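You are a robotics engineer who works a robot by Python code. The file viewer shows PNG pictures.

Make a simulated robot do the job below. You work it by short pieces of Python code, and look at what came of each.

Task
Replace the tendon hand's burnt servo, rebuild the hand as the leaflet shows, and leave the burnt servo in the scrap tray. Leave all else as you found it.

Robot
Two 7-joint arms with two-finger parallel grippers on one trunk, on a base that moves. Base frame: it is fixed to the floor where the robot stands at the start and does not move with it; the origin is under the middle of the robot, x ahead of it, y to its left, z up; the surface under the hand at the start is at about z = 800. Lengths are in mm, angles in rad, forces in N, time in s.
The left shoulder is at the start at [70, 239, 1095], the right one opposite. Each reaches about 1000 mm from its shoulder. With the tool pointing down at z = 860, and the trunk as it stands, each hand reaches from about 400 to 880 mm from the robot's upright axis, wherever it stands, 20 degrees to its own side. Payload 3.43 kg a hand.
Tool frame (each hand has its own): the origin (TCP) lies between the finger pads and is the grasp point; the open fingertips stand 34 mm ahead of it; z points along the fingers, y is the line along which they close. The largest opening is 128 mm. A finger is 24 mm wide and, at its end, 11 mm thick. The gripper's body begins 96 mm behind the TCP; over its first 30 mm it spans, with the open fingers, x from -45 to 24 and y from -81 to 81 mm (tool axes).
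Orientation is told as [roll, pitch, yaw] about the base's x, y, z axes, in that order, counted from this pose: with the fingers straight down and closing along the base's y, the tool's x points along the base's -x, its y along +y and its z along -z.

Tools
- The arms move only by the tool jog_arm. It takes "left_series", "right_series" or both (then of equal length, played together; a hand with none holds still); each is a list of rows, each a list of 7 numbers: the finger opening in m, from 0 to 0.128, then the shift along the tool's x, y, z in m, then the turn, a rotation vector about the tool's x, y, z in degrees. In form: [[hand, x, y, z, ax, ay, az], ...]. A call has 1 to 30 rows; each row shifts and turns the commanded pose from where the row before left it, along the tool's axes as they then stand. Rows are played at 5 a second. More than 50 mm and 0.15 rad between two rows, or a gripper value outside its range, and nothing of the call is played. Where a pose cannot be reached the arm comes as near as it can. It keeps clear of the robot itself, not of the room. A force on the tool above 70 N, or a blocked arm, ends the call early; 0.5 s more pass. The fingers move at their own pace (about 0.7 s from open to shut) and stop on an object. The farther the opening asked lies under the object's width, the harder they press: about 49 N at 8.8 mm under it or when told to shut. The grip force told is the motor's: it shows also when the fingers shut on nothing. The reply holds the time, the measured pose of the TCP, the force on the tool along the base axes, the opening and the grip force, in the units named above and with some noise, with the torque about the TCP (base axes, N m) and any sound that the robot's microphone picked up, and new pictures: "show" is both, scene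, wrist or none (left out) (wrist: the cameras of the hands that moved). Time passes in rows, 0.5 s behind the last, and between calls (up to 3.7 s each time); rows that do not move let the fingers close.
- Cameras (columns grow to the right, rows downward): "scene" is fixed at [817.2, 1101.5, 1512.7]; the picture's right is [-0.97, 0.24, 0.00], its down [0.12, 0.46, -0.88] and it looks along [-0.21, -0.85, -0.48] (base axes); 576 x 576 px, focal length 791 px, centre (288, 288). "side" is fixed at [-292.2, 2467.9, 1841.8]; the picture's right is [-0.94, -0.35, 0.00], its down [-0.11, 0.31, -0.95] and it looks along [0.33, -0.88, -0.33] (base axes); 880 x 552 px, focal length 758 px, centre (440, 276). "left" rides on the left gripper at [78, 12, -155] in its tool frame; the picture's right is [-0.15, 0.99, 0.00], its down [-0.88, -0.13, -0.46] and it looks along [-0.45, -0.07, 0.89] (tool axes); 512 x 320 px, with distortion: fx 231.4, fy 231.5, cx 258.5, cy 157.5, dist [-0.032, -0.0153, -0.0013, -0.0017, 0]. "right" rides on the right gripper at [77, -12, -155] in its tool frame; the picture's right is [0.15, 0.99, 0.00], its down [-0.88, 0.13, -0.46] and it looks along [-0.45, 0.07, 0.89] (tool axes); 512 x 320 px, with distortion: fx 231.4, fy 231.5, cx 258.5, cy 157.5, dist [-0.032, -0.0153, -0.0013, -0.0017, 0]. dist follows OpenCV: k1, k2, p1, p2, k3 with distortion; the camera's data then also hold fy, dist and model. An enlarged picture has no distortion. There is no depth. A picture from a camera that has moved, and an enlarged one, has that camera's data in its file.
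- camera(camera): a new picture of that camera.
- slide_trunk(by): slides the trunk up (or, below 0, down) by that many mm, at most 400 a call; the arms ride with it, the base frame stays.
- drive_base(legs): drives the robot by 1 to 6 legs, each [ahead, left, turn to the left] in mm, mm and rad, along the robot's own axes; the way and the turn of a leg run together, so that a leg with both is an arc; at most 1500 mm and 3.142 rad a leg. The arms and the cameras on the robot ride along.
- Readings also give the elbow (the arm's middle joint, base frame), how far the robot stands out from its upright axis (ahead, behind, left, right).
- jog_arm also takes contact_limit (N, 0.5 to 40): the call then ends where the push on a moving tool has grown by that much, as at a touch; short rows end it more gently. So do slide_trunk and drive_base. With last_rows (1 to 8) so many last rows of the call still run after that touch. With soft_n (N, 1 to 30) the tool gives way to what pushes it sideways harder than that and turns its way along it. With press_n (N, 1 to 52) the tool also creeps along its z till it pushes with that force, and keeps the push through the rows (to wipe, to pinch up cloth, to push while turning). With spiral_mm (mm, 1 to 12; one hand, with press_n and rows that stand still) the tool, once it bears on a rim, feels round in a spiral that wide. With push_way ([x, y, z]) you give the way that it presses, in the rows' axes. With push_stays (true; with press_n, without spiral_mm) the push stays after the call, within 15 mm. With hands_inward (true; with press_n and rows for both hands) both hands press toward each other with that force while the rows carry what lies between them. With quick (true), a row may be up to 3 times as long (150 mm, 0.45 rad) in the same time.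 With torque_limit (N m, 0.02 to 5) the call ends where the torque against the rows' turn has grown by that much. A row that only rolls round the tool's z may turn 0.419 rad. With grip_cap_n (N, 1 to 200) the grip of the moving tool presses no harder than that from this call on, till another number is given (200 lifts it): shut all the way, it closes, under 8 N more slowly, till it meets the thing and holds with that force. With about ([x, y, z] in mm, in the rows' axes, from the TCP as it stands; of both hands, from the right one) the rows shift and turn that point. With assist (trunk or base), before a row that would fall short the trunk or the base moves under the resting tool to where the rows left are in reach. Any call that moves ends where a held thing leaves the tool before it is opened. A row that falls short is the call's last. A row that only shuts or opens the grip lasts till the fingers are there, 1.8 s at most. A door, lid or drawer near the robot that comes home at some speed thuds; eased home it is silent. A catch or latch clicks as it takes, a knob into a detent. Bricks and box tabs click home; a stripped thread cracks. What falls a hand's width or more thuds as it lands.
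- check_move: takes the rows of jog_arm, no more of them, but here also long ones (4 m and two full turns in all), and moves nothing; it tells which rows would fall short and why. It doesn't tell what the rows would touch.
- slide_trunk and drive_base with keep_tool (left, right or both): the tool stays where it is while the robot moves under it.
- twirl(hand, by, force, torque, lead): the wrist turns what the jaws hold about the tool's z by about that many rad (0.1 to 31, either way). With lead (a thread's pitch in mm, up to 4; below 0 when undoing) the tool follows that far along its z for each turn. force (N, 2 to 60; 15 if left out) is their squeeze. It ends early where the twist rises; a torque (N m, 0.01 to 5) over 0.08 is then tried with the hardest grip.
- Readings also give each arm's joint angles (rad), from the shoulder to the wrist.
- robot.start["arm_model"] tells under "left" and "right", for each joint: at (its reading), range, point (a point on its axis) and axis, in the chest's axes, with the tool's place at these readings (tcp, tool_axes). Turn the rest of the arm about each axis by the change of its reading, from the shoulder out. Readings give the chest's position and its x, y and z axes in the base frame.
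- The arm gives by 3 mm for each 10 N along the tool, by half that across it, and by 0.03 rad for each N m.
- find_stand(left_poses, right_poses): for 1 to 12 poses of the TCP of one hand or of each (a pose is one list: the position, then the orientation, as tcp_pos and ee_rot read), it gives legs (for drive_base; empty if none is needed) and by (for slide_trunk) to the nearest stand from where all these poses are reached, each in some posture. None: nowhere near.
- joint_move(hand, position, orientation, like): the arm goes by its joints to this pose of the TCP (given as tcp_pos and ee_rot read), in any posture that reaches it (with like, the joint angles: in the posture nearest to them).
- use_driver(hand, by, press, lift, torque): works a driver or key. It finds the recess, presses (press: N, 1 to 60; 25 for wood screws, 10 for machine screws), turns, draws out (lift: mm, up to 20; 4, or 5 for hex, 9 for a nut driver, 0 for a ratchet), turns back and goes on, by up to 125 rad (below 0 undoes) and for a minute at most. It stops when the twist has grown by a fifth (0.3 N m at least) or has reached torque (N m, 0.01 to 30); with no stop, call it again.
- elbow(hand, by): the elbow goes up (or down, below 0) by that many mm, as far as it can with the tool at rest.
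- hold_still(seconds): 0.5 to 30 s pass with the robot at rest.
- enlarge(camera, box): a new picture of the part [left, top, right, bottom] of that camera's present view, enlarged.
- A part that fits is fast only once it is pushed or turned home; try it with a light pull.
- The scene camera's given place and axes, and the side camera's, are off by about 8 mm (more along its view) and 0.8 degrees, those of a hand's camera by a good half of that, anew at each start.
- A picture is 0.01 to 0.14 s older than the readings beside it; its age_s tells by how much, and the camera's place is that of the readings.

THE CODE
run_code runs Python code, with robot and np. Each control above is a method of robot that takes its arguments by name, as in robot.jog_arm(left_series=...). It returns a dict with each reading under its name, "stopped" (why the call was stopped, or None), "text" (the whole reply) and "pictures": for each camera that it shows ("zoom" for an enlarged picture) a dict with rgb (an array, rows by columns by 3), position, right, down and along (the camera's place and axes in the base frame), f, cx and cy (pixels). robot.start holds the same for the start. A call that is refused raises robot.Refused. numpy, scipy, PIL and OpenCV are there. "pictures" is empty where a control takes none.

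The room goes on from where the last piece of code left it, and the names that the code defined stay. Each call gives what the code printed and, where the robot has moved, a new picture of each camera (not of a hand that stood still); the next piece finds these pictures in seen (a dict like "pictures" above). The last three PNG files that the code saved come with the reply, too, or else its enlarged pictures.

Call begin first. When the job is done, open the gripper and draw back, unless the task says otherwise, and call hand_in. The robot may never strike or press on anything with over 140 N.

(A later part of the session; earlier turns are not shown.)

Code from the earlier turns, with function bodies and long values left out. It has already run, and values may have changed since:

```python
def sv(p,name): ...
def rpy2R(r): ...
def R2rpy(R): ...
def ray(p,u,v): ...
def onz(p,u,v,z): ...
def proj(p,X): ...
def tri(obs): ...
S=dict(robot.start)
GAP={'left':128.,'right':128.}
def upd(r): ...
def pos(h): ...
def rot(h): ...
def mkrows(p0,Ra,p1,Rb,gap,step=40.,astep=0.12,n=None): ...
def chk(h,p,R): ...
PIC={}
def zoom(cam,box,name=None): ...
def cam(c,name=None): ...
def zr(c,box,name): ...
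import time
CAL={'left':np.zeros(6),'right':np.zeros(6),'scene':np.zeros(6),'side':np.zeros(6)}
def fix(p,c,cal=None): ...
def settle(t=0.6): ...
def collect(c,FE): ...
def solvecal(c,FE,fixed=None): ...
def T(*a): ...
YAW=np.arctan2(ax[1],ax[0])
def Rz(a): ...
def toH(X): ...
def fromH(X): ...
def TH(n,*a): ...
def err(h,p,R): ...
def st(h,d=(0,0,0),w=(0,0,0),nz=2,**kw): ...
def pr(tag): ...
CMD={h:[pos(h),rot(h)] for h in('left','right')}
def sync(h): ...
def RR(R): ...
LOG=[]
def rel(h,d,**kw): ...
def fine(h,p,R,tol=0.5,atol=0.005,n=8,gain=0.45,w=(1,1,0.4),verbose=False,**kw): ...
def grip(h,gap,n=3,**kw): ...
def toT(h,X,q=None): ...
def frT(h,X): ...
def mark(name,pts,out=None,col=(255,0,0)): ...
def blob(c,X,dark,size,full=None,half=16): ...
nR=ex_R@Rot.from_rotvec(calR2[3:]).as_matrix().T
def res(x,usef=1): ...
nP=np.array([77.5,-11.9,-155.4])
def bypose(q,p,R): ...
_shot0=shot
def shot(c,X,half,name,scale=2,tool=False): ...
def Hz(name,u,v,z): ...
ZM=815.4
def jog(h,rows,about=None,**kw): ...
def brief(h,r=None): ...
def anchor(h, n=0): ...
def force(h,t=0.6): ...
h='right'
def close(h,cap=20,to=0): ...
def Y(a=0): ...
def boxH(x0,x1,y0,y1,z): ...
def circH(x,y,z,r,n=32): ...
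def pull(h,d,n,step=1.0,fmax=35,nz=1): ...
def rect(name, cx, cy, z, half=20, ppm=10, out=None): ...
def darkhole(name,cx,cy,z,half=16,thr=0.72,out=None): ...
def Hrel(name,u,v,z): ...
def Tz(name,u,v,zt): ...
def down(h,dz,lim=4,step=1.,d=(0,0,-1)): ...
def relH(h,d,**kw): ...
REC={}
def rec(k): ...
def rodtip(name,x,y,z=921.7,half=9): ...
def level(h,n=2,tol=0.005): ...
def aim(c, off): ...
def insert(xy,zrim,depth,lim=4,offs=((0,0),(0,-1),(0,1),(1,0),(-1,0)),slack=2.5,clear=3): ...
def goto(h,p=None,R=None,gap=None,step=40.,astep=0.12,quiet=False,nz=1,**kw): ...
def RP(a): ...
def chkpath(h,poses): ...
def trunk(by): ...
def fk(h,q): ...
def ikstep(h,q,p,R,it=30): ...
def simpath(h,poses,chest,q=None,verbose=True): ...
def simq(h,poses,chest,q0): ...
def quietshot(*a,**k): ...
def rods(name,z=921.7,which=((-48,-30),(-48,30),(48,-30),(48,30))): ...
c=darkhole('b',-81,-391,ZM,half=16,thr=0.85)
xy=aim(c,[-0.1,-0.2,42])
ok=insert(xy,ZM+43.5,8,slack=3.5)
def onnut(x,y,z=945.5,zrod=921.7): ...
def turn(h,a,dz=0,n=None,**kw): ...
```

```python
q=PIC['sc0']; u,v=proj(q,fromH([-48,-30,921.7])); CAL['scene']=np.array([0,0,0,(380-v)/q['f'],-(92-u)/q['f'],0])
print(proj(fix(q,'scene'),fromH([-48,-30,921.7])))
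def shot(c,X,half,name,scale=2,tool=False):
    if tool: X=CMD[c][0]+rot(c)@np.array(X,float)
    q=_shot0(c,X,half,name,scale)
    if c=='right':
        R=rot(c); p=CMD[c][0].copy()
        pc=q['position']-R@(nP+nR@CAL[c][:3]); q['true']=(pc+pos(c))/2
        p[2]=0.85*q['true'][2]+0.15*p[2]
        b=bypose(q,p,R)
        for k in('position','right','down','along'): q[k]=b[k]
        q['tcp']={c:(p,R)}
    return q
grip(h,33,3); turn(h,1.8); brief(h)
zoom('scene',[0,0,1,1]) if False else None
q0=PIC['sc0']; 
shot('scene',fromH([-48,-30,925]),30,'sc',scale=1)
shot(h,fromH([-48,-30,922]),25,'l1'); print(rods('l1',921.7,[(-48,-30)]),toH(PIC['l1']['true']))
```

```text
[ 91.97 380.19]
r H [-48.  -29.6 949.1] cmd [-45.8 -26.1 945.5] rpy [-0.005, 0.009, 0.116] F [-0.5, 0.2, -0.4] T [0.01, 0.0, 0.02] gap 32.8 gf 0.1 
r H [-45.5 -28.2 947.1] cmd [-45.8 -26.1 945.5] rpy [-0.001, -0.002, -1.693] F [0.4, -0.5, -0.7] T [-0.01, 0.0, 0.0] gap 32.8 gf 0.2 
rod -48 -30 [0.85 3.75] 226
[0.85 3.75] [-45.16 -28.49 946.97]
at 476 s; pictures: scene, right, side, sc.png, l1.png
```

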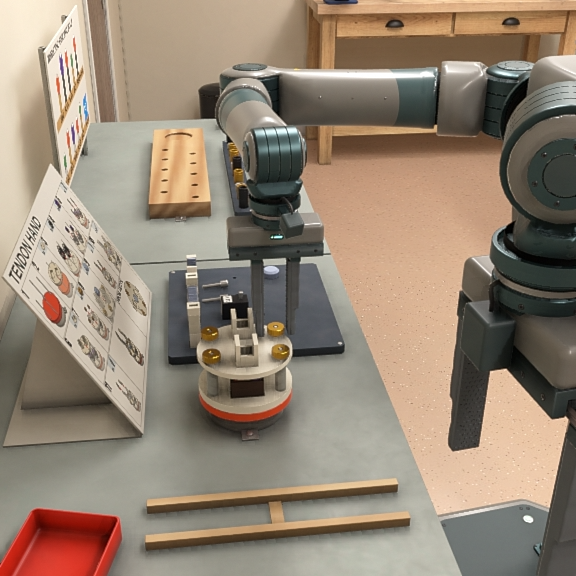

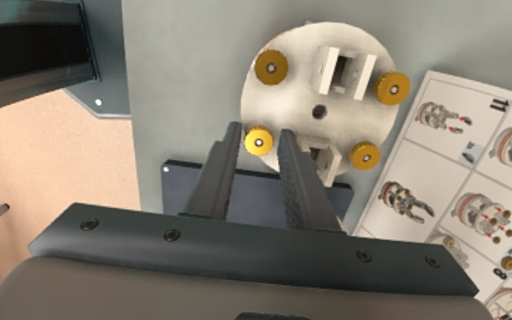

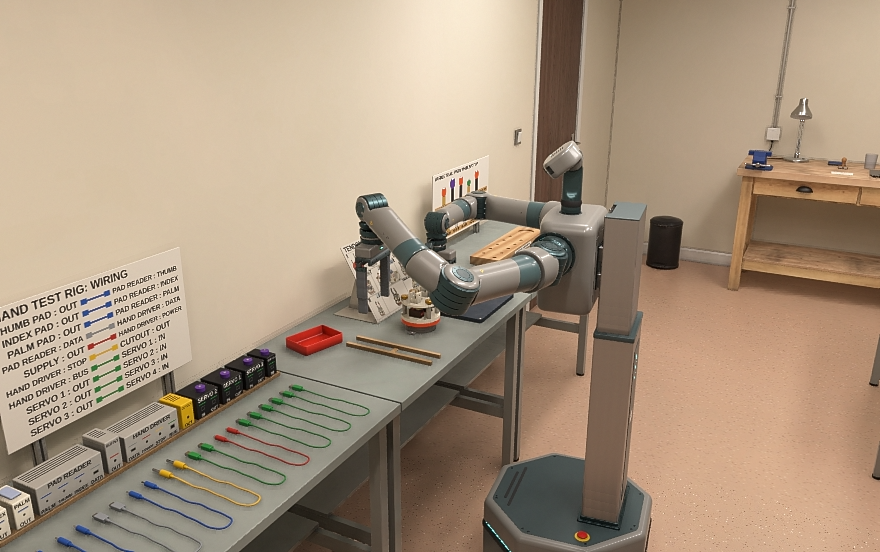

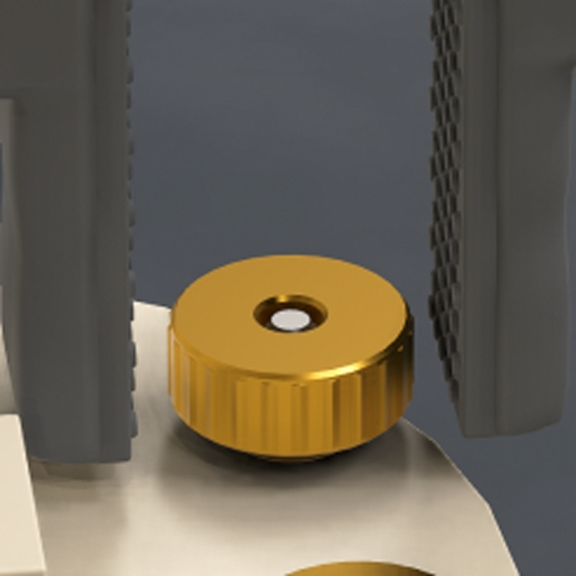

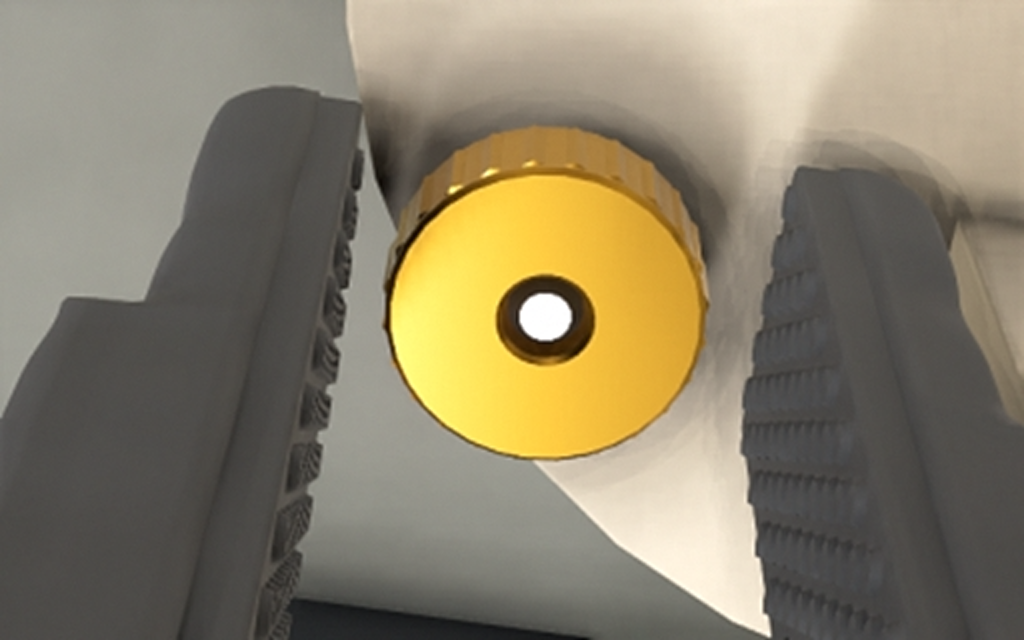

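```python
def twirl(h,by,**kw):
    r=upd(robot.twirl(hand=h,by=by,**kw)); LOG.append(r['text'])
    print('\n'.join(l for l in r['text'].split('\n') if not l.startswith(('left_','right_','trunk','robot x','stands','chest'))))
    sync(h); GAP[h]=S[h+'_finger_gap']; brief(h); return r
goto(h,fromH([-47.1,-26.3,945]),nz=2)
r=twirl(h,-12.5,force=20,lead=-2)
shot('scene',fromH([-48,-30,925]),30,'sc',scale=1)
```

```text
r H [-47.9 -28.  946.4] cmd [-47.1 -26.3 945. ] rpy [0.0, -0.003, -1.689] F [-0.2, 0.0, -0.2] T [0.01, 0.0, -0.03] gap 32.8 gf 0.0 
t: 535.8
fingers rolled: -12.497
strokes: 6
r H [-45.7 -29.3 949.7] cmd [-45.7 -29.3 949.7] rpy [0.004, 0.001, -1.763] F [0.6, -0.3, -1.2] T [0.02, 0.02, 0.0] gap 37.3 gf 0.0
at 536 s; pictures: scene, right, side, sc.png
```

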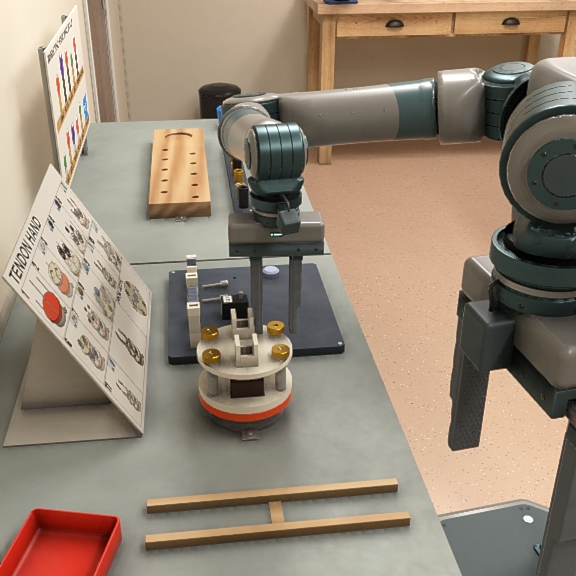

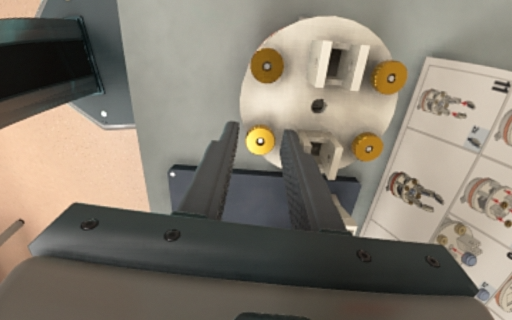

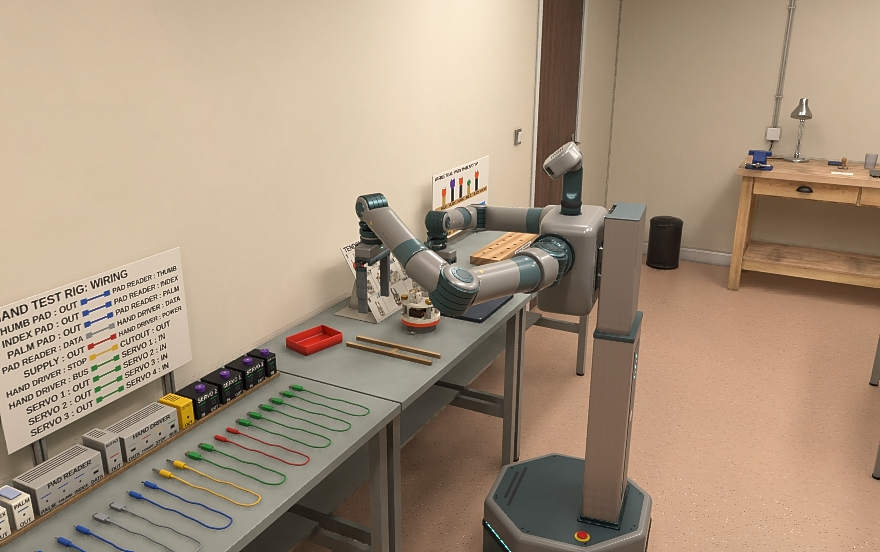

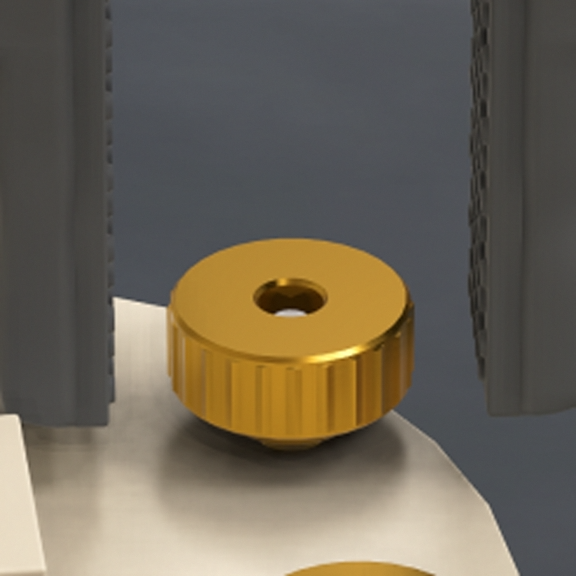

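```python
def recentre(x,y,z,zrod=921.7,yaw=-np.pi/2):
    goto(h,None,Y(yaw),gap=33,quiet=True,nz=2)
    quietshot(h,fromH([x,y,zrod]),30,'l1'); o=rods('l1',zrod,[(x,y)])
    if o is None: o=toH(CMD[h][0]-PIC['l1']['true'])*0; o=(Rz(-YAW)@(CMD[h][0]-PIC['l1']['true']))[:2]
    xy=aim(np.array([x,y])+o,[0,0,24]); dz=z-PIC['l1']['true'][2]
    goto(h,fromH([*xy,CMD[h][0][2]+dz]),nz=2)
t0=time.time()
recentre(-48,-30,948)
r=twirl(h,-31,force=20,lead=-1)
print(time.time()-t0,S['right_elbow'])
shot('scene',fromH([-48,-30,925]),30,'sc',scale=1)
```

```text
rod -48 -30 [1.55 0.95] 217
r H [-48.3 -28.3 948.3] cmd [-46.5 -29.1 948.1] rpy [0.003, 0.002, -1.687] F [-0.2, -0.5, 0.0] T [0.01, 0.01, -0.01] gap 32.6 gf 0.0 
t: 583.0
fingers rolled: -12.043
strokes: 5
stopped: it has come off its thread and is still held
r H [-46.7 -28.4 955.7] cmd [-46.7 -28.4 955.7] rpy [-0.004, 0.004, 0.928] F [-0.8, 0.2, 0.0] T [-0.02, 0.01, 0.01] gap 23.6 gf 18.4 STOPPED
34.010459423065186 [527.6, -189.9, 1149.8]
at 583 s; pictures: scene, right, side, sc.png
```

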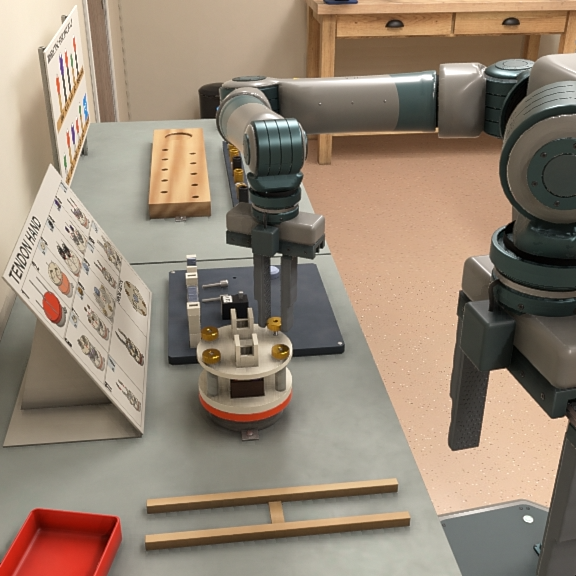

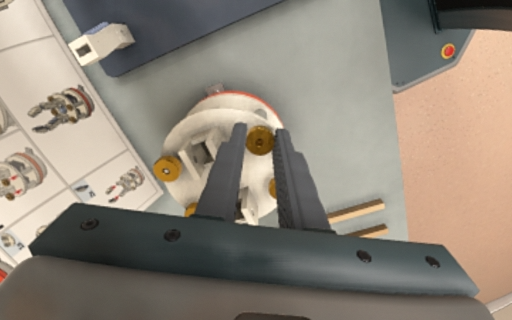

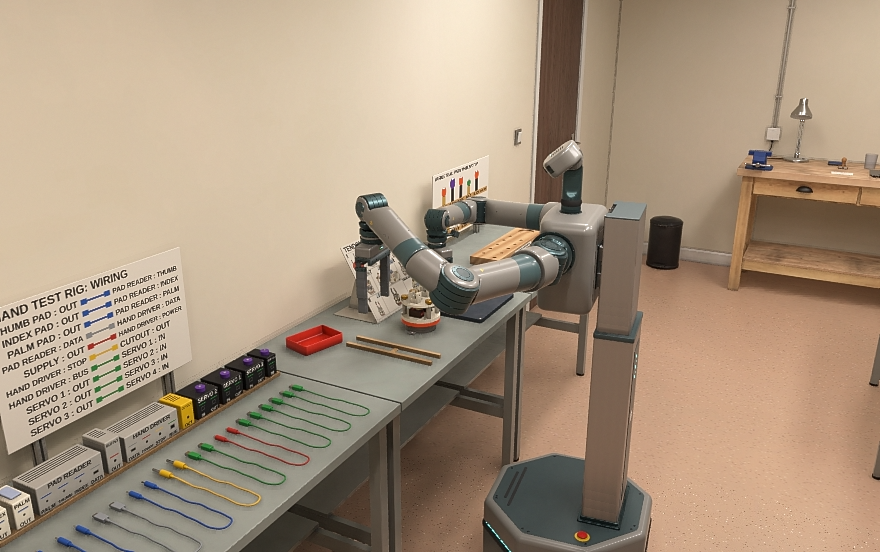

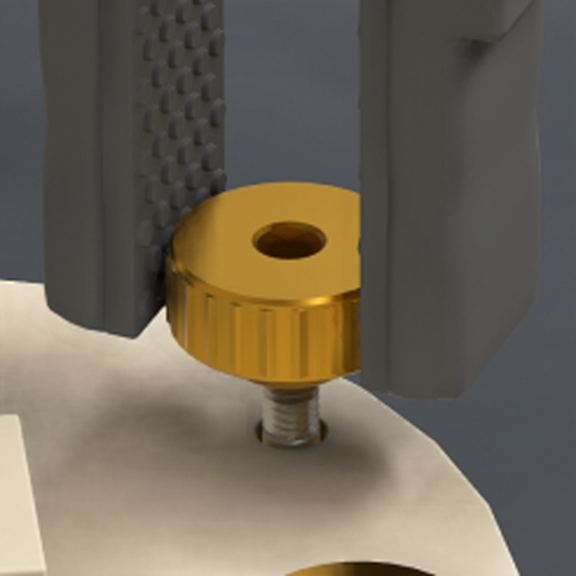

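```python
def parknut(px,py):
    GAP[h]=0
    jog(h,[[0,0,0,0,0,0,0]]*2,grip_cap_n=20)
    r=relH(h,[0,0,14],step=2,contact_limit=6,quiet=True); assert not r['stopped'] and 20<S['right_finger_gap']<27,(r['stopped'],S['right_finger_gap'])
    p=toH(CMD[h][0]); goto(h,fromH([p[0],p[1],1010]),step=15,quiet=True)
    y=np.unwrap([YAW-np.pi/2,R2rpy(CMD[h][1])[2]])[1]
    goto(h,None,[0,0,(y+YAW-np.pi/2)/2],quiet=True)
    goto(h,fromH([-70,-130,1010]),Y(-np.pi/2),quiet=True)
    goto(h,fromH([px,py,930]),quiet=True); level(h)
    goto(h,fromH([px,py,862]),step=12,quiet=True,nz=2,contact_limit=4)
    down(h,16,3); assert S['stopped']
    z=pos(h)[2]; grip(h,34,3); relH(h,[0,0,25],step=8,quiet=True,nz=2)
    return z
def gonut(x,y):
    p=toH(CMD[h][0]); goto(h,fromH([p[0],p[1],960]),quiet=True)
    goto(h,fromH([-70,-130,1010]),Y(-np.pi/2),gap=33,quiet=True)
    goto(h,fromH([x,y,1010]),quiet=True); level(h)
    goto(h,fromH([x,y,985]),step=8,nz=3,quiet=True)
    onnut(x,y,946)
NUT={}
NUT[(-48,-30)]=(-55,-315,parknut(-55,-315)); shot(h,fromH([-55,-315,825]),35,'a',scale=1)
gonut(-48,30)
r=twirl(h,-31,force=20,lead=-1)
shot('scene',fromH([-48,30,925]),30,'sc',scale=1)
```

```text
TOUCH
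r H [ -54.8 -315.7  855. ] cmd [ -55. -315.  855.] rpy [-0.003, 0.001, -1.688] F [-0.3, 0.0, -1.1] T [0.0, 0.01, 0.01] gap 23.6 gf 18.4 STOPPED
r H [ -54.4 -315.7  856.5] cmd [ -55. -315.  855.] rpy [-0.003, -0.001, -1.688] F [-0.9, 0.1, -0.1] T [0.01, -0.05, -0.01] gap 33.8 gf 0.0 
rod -48 30 [0.95 2.05] 208
r H [-45.4  30.7 945.8] cmd [-47.   32.1 946. ] rpy [-0.003, -0.001, -1.688] F [0.1, 0.4, 0.4] T [0.01, 0.0, -0.04] gap 33.8 gf 0.0 
rod -48 30 [0.45 1.75] 216
r H [-45.6  30.6 945.8] cmd [-47.5  31.8 946. ] rpy [-0.003, -0.001, -1.688] F [0.1, -0.6, 0.0] T [0.0, 0.01, -0.01] gap 33.8 gf 0.1 
t: 685.9
fingers rolled: -18.326
strokes: 7
r H [-46.   32.1 949. ] cmd [-46.   32.1 949. ] rpy [-0.002, 0.013, 0.919] F [-0.1, 0.3, 0.2] T [0.0, 0.01, 0.01] gap 37.6 gf 0.1
at 686 s; pictures: scene, right, side, a.png, sc.png
```

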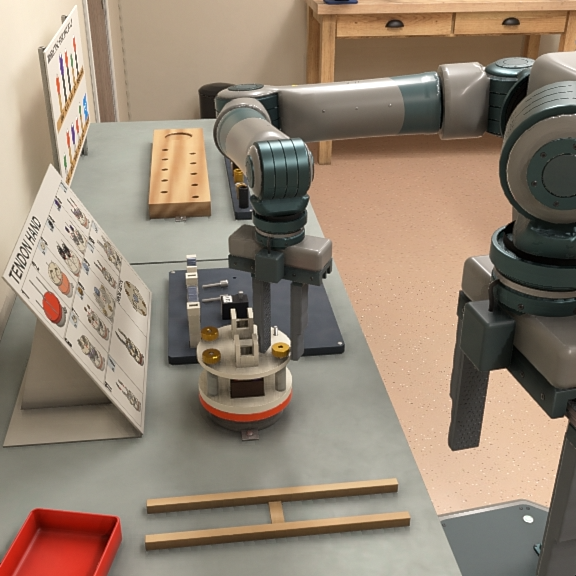

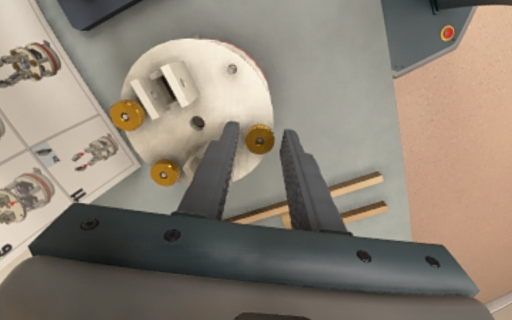

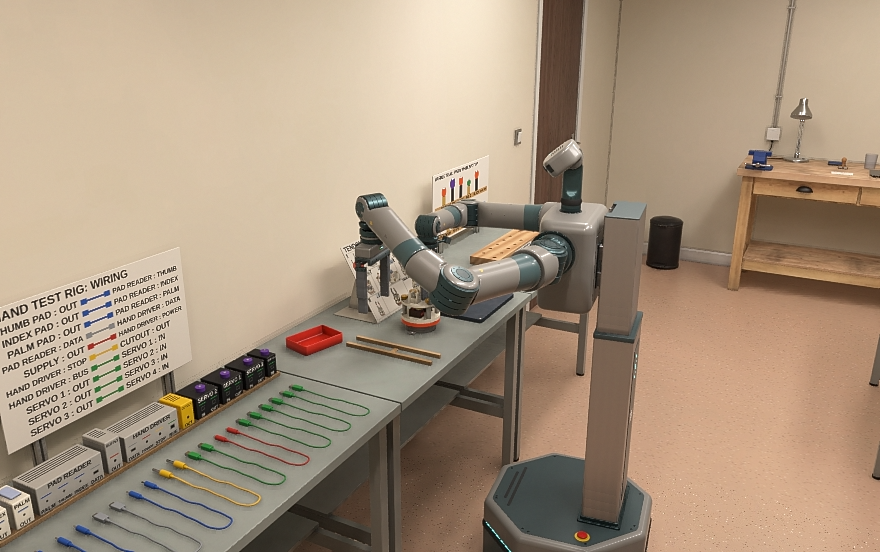

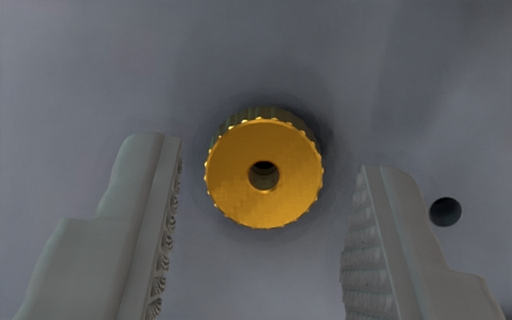

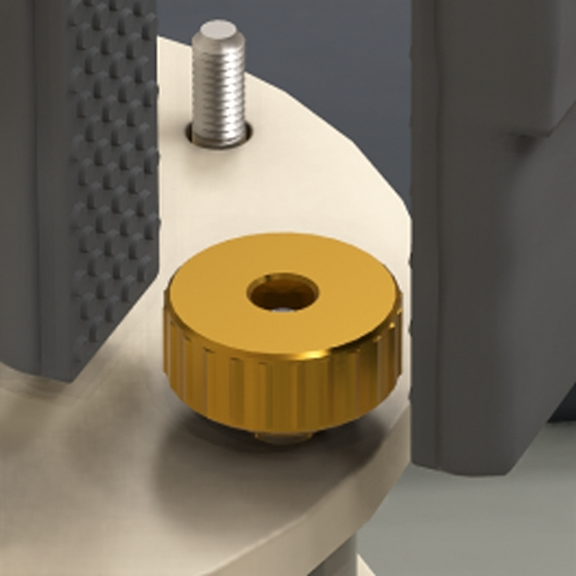

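```python
def back():
    y=np.unwrap([YAW-np.pi/2,R2rpy(CMD[h][1])[2]])[1]
    goto(h,None,[0,0,(y+YAW-np.pi/2)/2],gap=33,quiet=True)
def undo(x,y,first=True):
    for i in range(3):
        if i or not first:
            back(); recentre(x,y,948.5)
        r=twirl(h,-31,force=20,lead=-1)
        if r['stopped']: break
    assert r['stopped'] and 'come off' in r['stopped'], r['stopped']
undo(-48,30,False)
NUT[(-48,30)]=(-105,-315,parknut(-105,-315))
gonut(48,30)
shot('scene',fromH([48,30,925]),30,'sc',scale=1)
```

```text
rod -48 30 [1.45 1.95] 216
r H [-46.4  31.2 946.5] cmd [-46.6  31.9 946.9] rpy [0.001, 0.002, -1.682] F [-0.1, -0.2, 0.4] T [-0.03, 0.01, 0.01] gap 32.9 gf 0.0 
t: 725.8
fingers rolled: -8.901
strokes: 4
stopped: it has come off its thread and is still held
r H [-46.9  31.5 951.9] cmd [-46.9  31.5 951.9] rpy [-0.007, 0.005, 0.923] F [-0.2, -0.2, 0.2] T [0.01, 0.01, 0.0] gap 23.6 gf 18.7 STOPPED
TOUCH
r H [-103.2 -316.3  851.4] cmd [-105.  -315.   851.4] rpy [-0.004, -0.002, -1.69] F [-0.4, -0.2, -0.4] T [-0.01, 0.0, -0.03] gap 23.6 gf 18.8 STOPPED
r H [-103.  -315.3  850. ] cmd [-105.  -315.   851.4] rpy [-0.003, -0.006, -1.691] F [0.3, 0.1, 0.0] T [0.01, 0.03, -0.01] gap 33.8 gf 0.1 
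rod 48 30 [-0.35  1.45] 141
r H [ 50.   30.8 946. ] cmd [ 47.7  31.3 946. ] rpy [-0.001, 0.004, -1.688] F [0.4, -1.2, 0.0] T [0.01, 0.0, -0.02] gap 33.8 gf 0.0 
rod 48 30 [-0.55  1.55] 146
r H [ 49.9  30.8 946. ] cmd [ 47.5  31.5 946. ] rpy [-0.001, 0.004, -1.688] F [0.1, -0.6, -0.7] T [0.03, -0.02, 0.01] gap 33.8 gf 0.0
at 760 s; pictures: scene, right, side, sc.png
```

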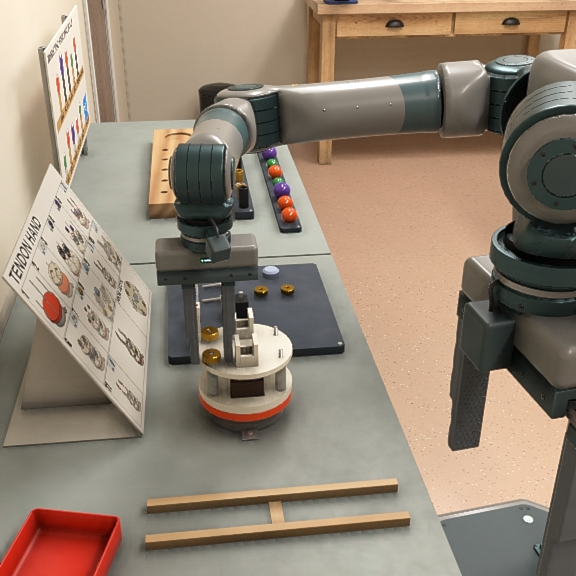

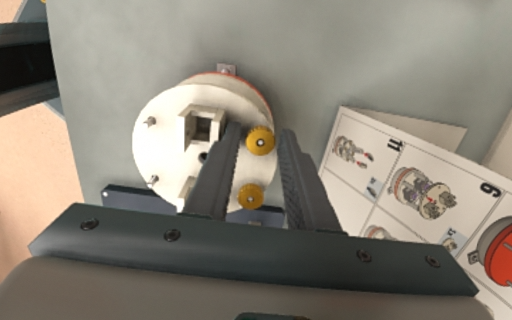

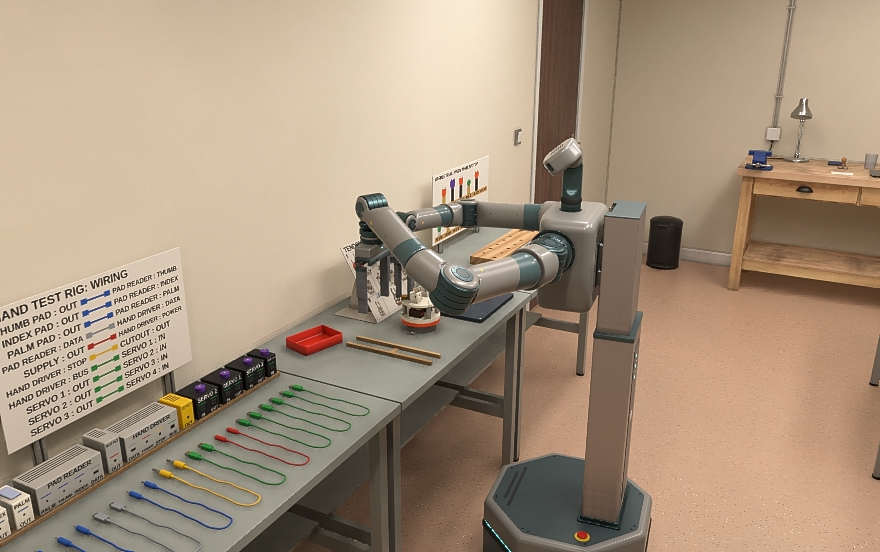

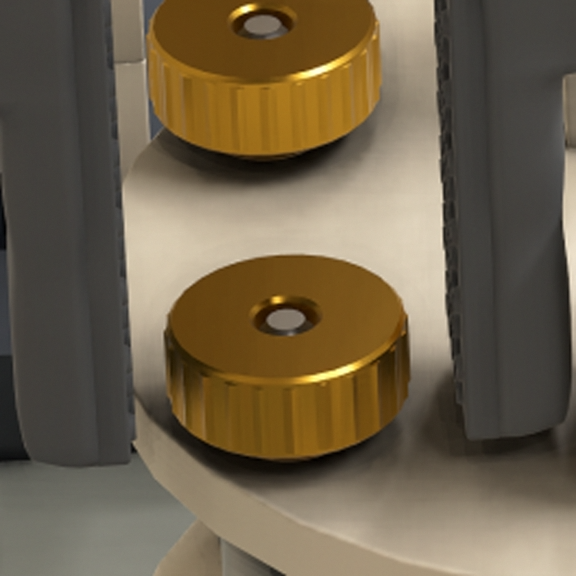

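```python
undo(48,30)
NUT[(48,30)]=(-152,-315,parknut(-152,-315))
gonut(48,-30)
undo(48,-30)
NUT[(48,-30)]=(-145,-380,parknut(-145,-380))
print(NUT)
goto(h,fromH([-145,-380,960]),quiet=True)
goto(h,fromH([-70,-130,1040]),Y(-np.pi/4),gap=120,quiet=True)
goto(h,fromH([0,0,1040]),Y(0),quiet=True); level(h)
goto(h,fromH([0,0,1000]),step=8,nz=3)
shot(h,fromH([-10,0,920]),60,'pl'); print(rods('pl'))
```

```text
t: 832.4
fingers rolled: -18.151
strokes: 7
r H [ 49.9  30.4 949.6] cmd [ 49.9  30.4 949.6] rpy [0.0, 0.016, 0.758] F [0.3, 0.8, -1.0] T [-0.01, 0.0, -0.02] gap 38.0 gf 0.1 
rod 48 30 [ 1.65 -0.15] 131
r H [ 50.2  31.  949.2] cmd [ 49.7  29.9 948.1] rpy [0.0, 0.0, -1.691] F [-0.7, -0.8, 0.0] T [0.01, 0.01, 0.02] gap 33.0 gf 0.1 
t: 905.2
fingers rolled: -13.23
strokes: 7
r H [ 48.4  30.1 952.4] cmd [ 48.4  30.1 952.4] rpy [0.0, 0.004, -1.033] F [0.2, -0.2, 0.1] T [-0.01, 0.0, 0.01] gap 38.2 gf 0.1 
rod 48 30 [ 0.15 -0.45] 110
r H [ 50.5  30.3 948.1] cmd [ 48.1  29.6 949. ] rpy [0.001, 0.0, -1.685] F [-0.2, -0.1, -0.3] T [-0.01, 0.0, 0.01] gap 34.0 gf 0.0 
t: 929.8
fingers rolled: -5.585
strokes: 3
stopped: it has come off its thread and is still held
r H [ 50.3  30.7 955.6] cmd [ 50.3  30.7 955.6] rpy [-0.002, -0.004, 0.754] F [0.4, 0.2, -1.6] T [0.02, 0.0, 0.02] gap 23.5 gf 18.4 STOPPED
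TOUCH
r H [-152.3 -313.8  853.1] cmd [-152.  -315.   853.1] rpy [0.002, 0.001, -1.688] F [0.6, -0.3, -0.8] T [-0.05, 0.0, -0.02] gap 23.5 gf 18.1 STOPPED
r H [-151.7 -313.9  853.1] cmd [-152.  -315.   853.1] rpy [0.002, 0.0, -1.688] F [0.3, -0.3, -0.1] T [0.01, -0.01, 0.0] gap 33.8 gf 0.1 
rod 48 -30 [1.35 0.45] 160
r H [ 48.3 -29.8 945.1] cmd [ 49.3 -29.5 946. ] rpy [0.002, 0.0, -1.688] F [0.0, -0.5, 0.1] T [0.06, 0.0, 0.01] gap 33.8 gf 0.1 
rod 48 -30 [1.35 0.25] 138
r H [ 48.2 -29.8 945.3] cmd [ 49.3 -29.7 946. ] rpy [0.002, 0.0, -1.688] F [-0.7, -0.3, 0.4] T [0.0, 0.01, 0.0] gap 33.8 gf 0.2 
t: 1031.7
fingers rolled: -18.151
strokes: 7
r H [ 49.1 -29.5 949.9] cmd [ 49.1 -29.5 949.9] rpy [0.005, 0.004, 0.765] F [0.3, -0.6, 1.0] T [0.02, -0.03, 0.01] gap 38.3 gf 0.0 
rod 48 -30 [0.15 1.15] 106
r H [ 49.1 -28.6 948.3] cmd [ 48.2 -28.9 949. ] rpy [0.001, 0.001, -1.69] F [0.1, 0.6, 0.6] T [0.02, 0.03, 0.02] gap 33.0 gf 0.1 
t: 1084.4
fingers rolled: -11.868
strokes: 5
stopped: it has come off its thread and is still held
r H [ 50.4 -29.3 955. ] cmd [ 50.4 -29.3 955. ] rpy [0.001, 0.013, 0.749] F [0.8, -0.7, -1.6] T [0.0, 0.01, -0.01] gap 23.8 gf 19.2 STOPPED
TOUCH
r H [-145.2 -379.   853.3] cmd [-145.  -380.   853.3] rpy [0.0, -0.002, -1.689] F [-0.1, -0.8, -0.4] T [0.01, 0.02, 0.01] gap 23.8 gf 18.6 STOPPED
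r H [-144.6 -381.   853.3] cmd [-145.  -380.   853.3] rpy [0.0, -0.002, -1.689] F [-0.1, 0.6, -0.9] T [0.02, 0.02, 0.06] gap 33.6 gf 0.0 
{(-48, -30): (-55, -315, np.float64(855.0)), (-48, 30): (-105, -315, np.float64(851.4)), (48, 30): (-152, -315, np.float64(853.1)), (48, -30): (-145, -380, np.float64(853.3))}
r H [   0.8   -1.6 1000.9] cmd [  -0.   -0. 1000.] rpy [-0.001, -0.003, -0.115] F [-0.3, 0.5, 0.1] T [0.01, 0.0, -0.02] gap 120.1 gf 0.0 
rod -48 30 [-0.95 -0.95] 60
rod 48 -30 [-4.45  1.75] 64
rod 48 30 [-5.95 -0.95] 91
[-4.45 -0.95]
at 1113 s; pictures: scene, right, side, pl.png
```

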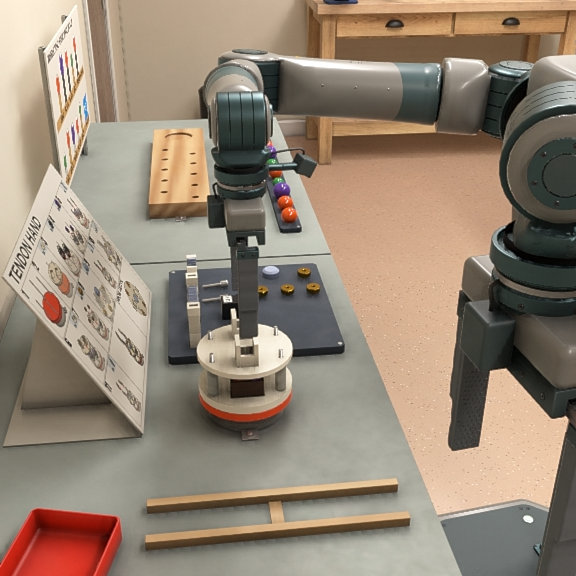

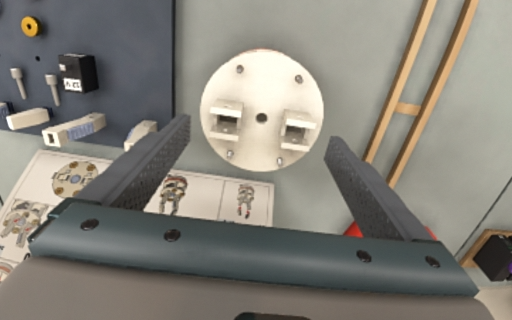

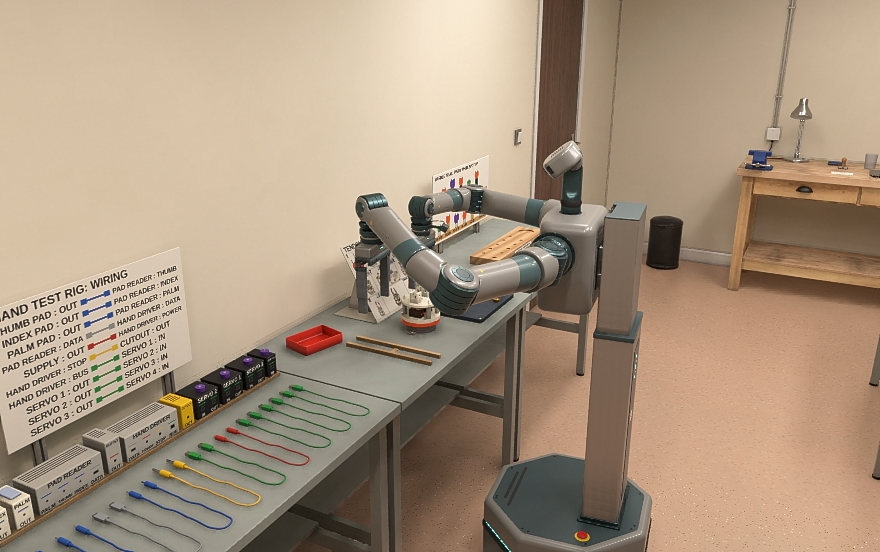

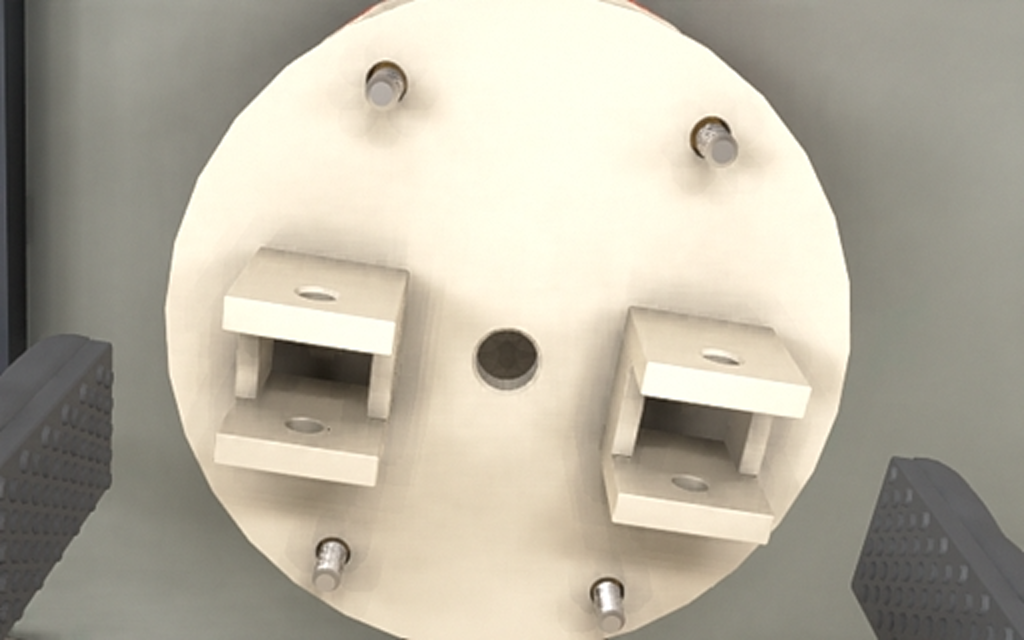

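```python
c=Hz('pl',507,359,908); tips=[Hz('pl',u,v,921.7) for u,v in[(383,92),(722,150),(327,577),(611,620)]]; print(c,tips)
print([Hz('pl',u,v,943) for u,v in[(226,296),(214,460),(811,388),(767,544)]])
xy=aim(c,[0,0,30]); goto(h,fromH([*xy,1000]),quiet=True)
r=goto(h,fromH([*xy,946]),step=8,contact_limit=4,nz=2); assert not r['stopped']
close(h,30); print(force(h)); rec('plate_hand')
shot(h,fromH([-15,0,915]),60,'ref_plate')
pull(h,[0,0,1],8,2,fmax=15)
shot('scene',fromH([0,0,915]),75,'sc',scale=1)
```

```text
[  0.14   1.53 908.  ] [array([-47.65, -27.77, 921.7 ]), array([-47.25,  31.74, 921.7 ]), array([ 47.19, -28.31, 921.7 ]), array([ 48.01,  31.1 , 921.7 ])]
[array([-14.46, -48.62, 943.  ]), array([ 15.48, -48.98, 943.  ]), array([-13.96,  52.11, 943.  ]), array([ 16.32,  52.16, 943.  ])]
r H [  2.   -0.9 944.9] cmd [  0.1   1.6 946. ] rpy [-0.003, -0.003, -0.115] F [0.1, -0.1, -0.6] T [0.02, 0.04, 0.02] gap 120.1 gf 0.0 
r H [  0.    0.7 947.2] cmd [  0.1   1.6 946. ] rpy [-0.002, -0.002, -0.115] F [0.2, -1.0, 0.5] T [-0.01, -0.03, -0.04] gap 100.8 gf 28.9 
[ 0.28 -0.24 -0.06]
0 H [  2.    0.5 947.7] cmd [  0.1   1.6 948. ] F(H) [ 0.5 -0.8 -2. ] T [-0.01 -0.02 -0.03] gap 100.8
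1 H [  1.5   0.3 950.2] cmd [  0.1   1.6 950. ] F(H) [-0.   0.3 -1.4] T [ 0.03  0.   -0.05] gap 100.8
2 H [  1.2   0.6 952.3] cmd [  0.1   1.6 952. ] F(H) [ 0.1  0.1 -1.2] T [ 0.01  0.02 -0.03] gap 100.8
3 H [  1.3   0.6 954.6] cmd [  0.1   1.6 954. ] F(H) [ 1.2  0.3 -0.7] T [-0.07 -0.02 -0.01] gap 100.8
4 H [  0.5   0.3 957.8] cmd [  0.1   1.6 956. ] F(H) [-0.5 -0.3 -1.1] T [ 0.01 -0.01 -0.01] gap 100.8
5 H [  0.3  -0.2 959.6] cmd [  0.1   1.6 958. ] F(H) [ 0.3  1.  -1.9] T [-0.01 -0.02 -0.01] gap 100.8
6 H [  1.6   0.1 960.2] cmd [  0.1   1.6 960. ] F(H) [-0.1 -1.1 -1.6] T [-0.01  0.01 -0.01] gap 100.8
7 H [  1.3  -0.1 962.9] cmd [  0.1   1.6 962. ] F(H) [-0.5  0.5 -1.6] T [-0.01  0.03  0.02] gap 100.8
at 1124 s; pictures: scene, right, side, ref_plate.png, sc.png
```

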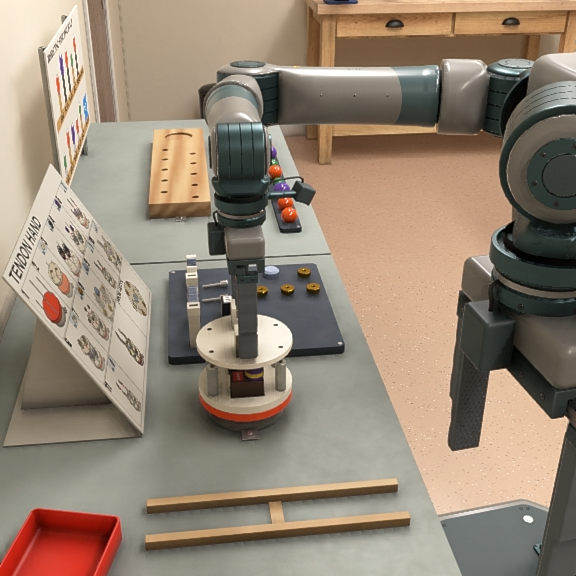

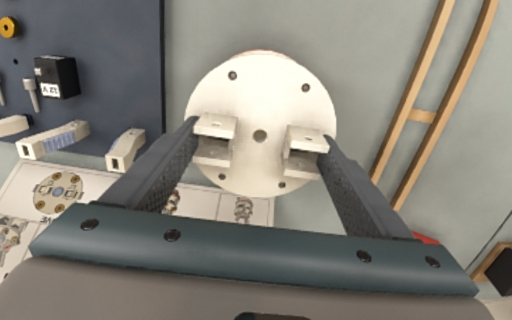

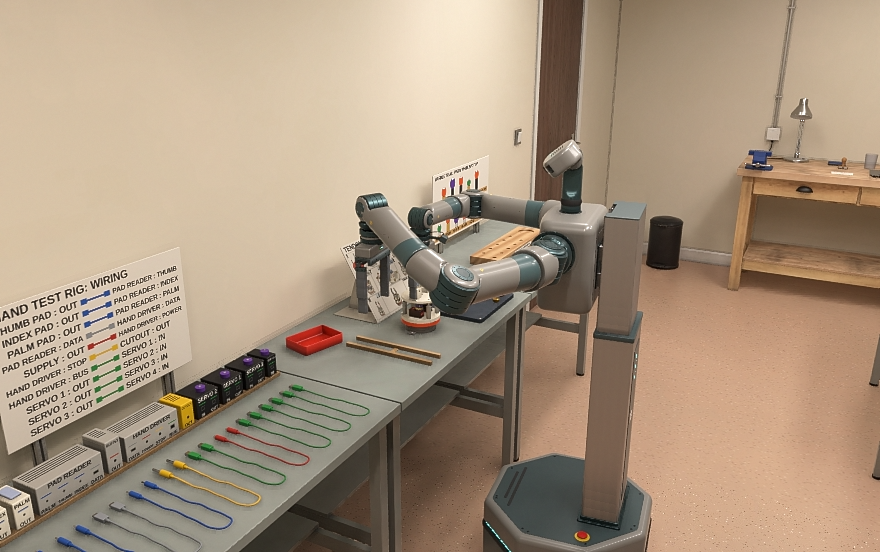

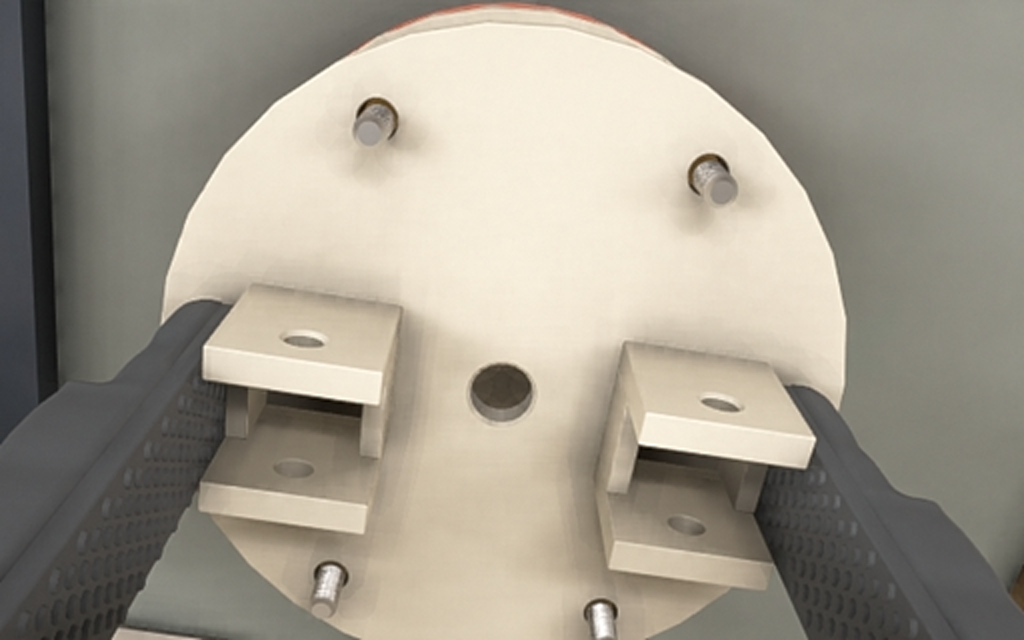

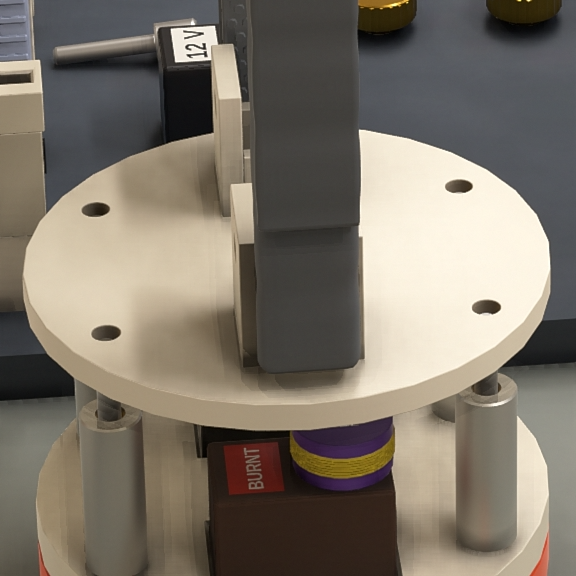

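```python
relH(h,[0,0,8],step=2,nz=2,contact_limit=6,quiet=True); quietshot(h,fromH([-15,0,935]),60,'ref_plate24')
relH(h,[0,0,40],step=10,quiet=True)
goto(h,fromH([-100,-188,1010]),step=25,quiet=True)
goto(h,fromH([-100,-188,900]),step=25,quiet=True); level(h)
goto(h,fromH([-100,-188,867]),step=10,nz=2,contact_limit=4,quiet=True)
down(h,14,3); assert S['stopped']; rec('plate_mat')
grip(h,120,3); quietshot(h,fromH([-115,-188,825]),60,'ref_plate_mat')
relH(h,[0,0,60],step=12,quiet=True)
goto(h,fromH([-90,-150,1000]),gap=44,quiet=True)
goto(h,fromH([-10,30,1000]),quiet=True); level(h)
goto(h,fromH([-10,30,975]),step=8,nz=3)
shot(h,fromH([-10,10,890]),55,'in1')
shot('scene',fromH([0,0,885]),70,'in_sc')
```

```text
TOUCH
r H [ -99.3 -190.1  862.4] cmd [-100.  -188.   862.4] rpy [-0.003, 0.0, -0.115] F [0.5, 0.4, -0.8] T [0.02, -0.04, 0.0] gap 100.8 gf 28.9 STOPPED
r H [ -99.1 -190.2  862.1] cmd [-100.  -188.   862.4] rpy [-0.003, 0.0, -0.115] F [-0.6, 0.6, -0.5] T [-0.02, 0.0, 0.0] gap 119.9 gf 0.1 
r H [ -9.5  28.5 972.6] cmd [-10.  30. 975.] rpy [0.001, -0.001, -0.117] F [0.9, -0.3, 0.5] T [-0.01, 0.01, 0.0] gap 44.1 gf 0.0
at 1142 s; pictures: scene, right, side, in1.png, in_sc.png
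```

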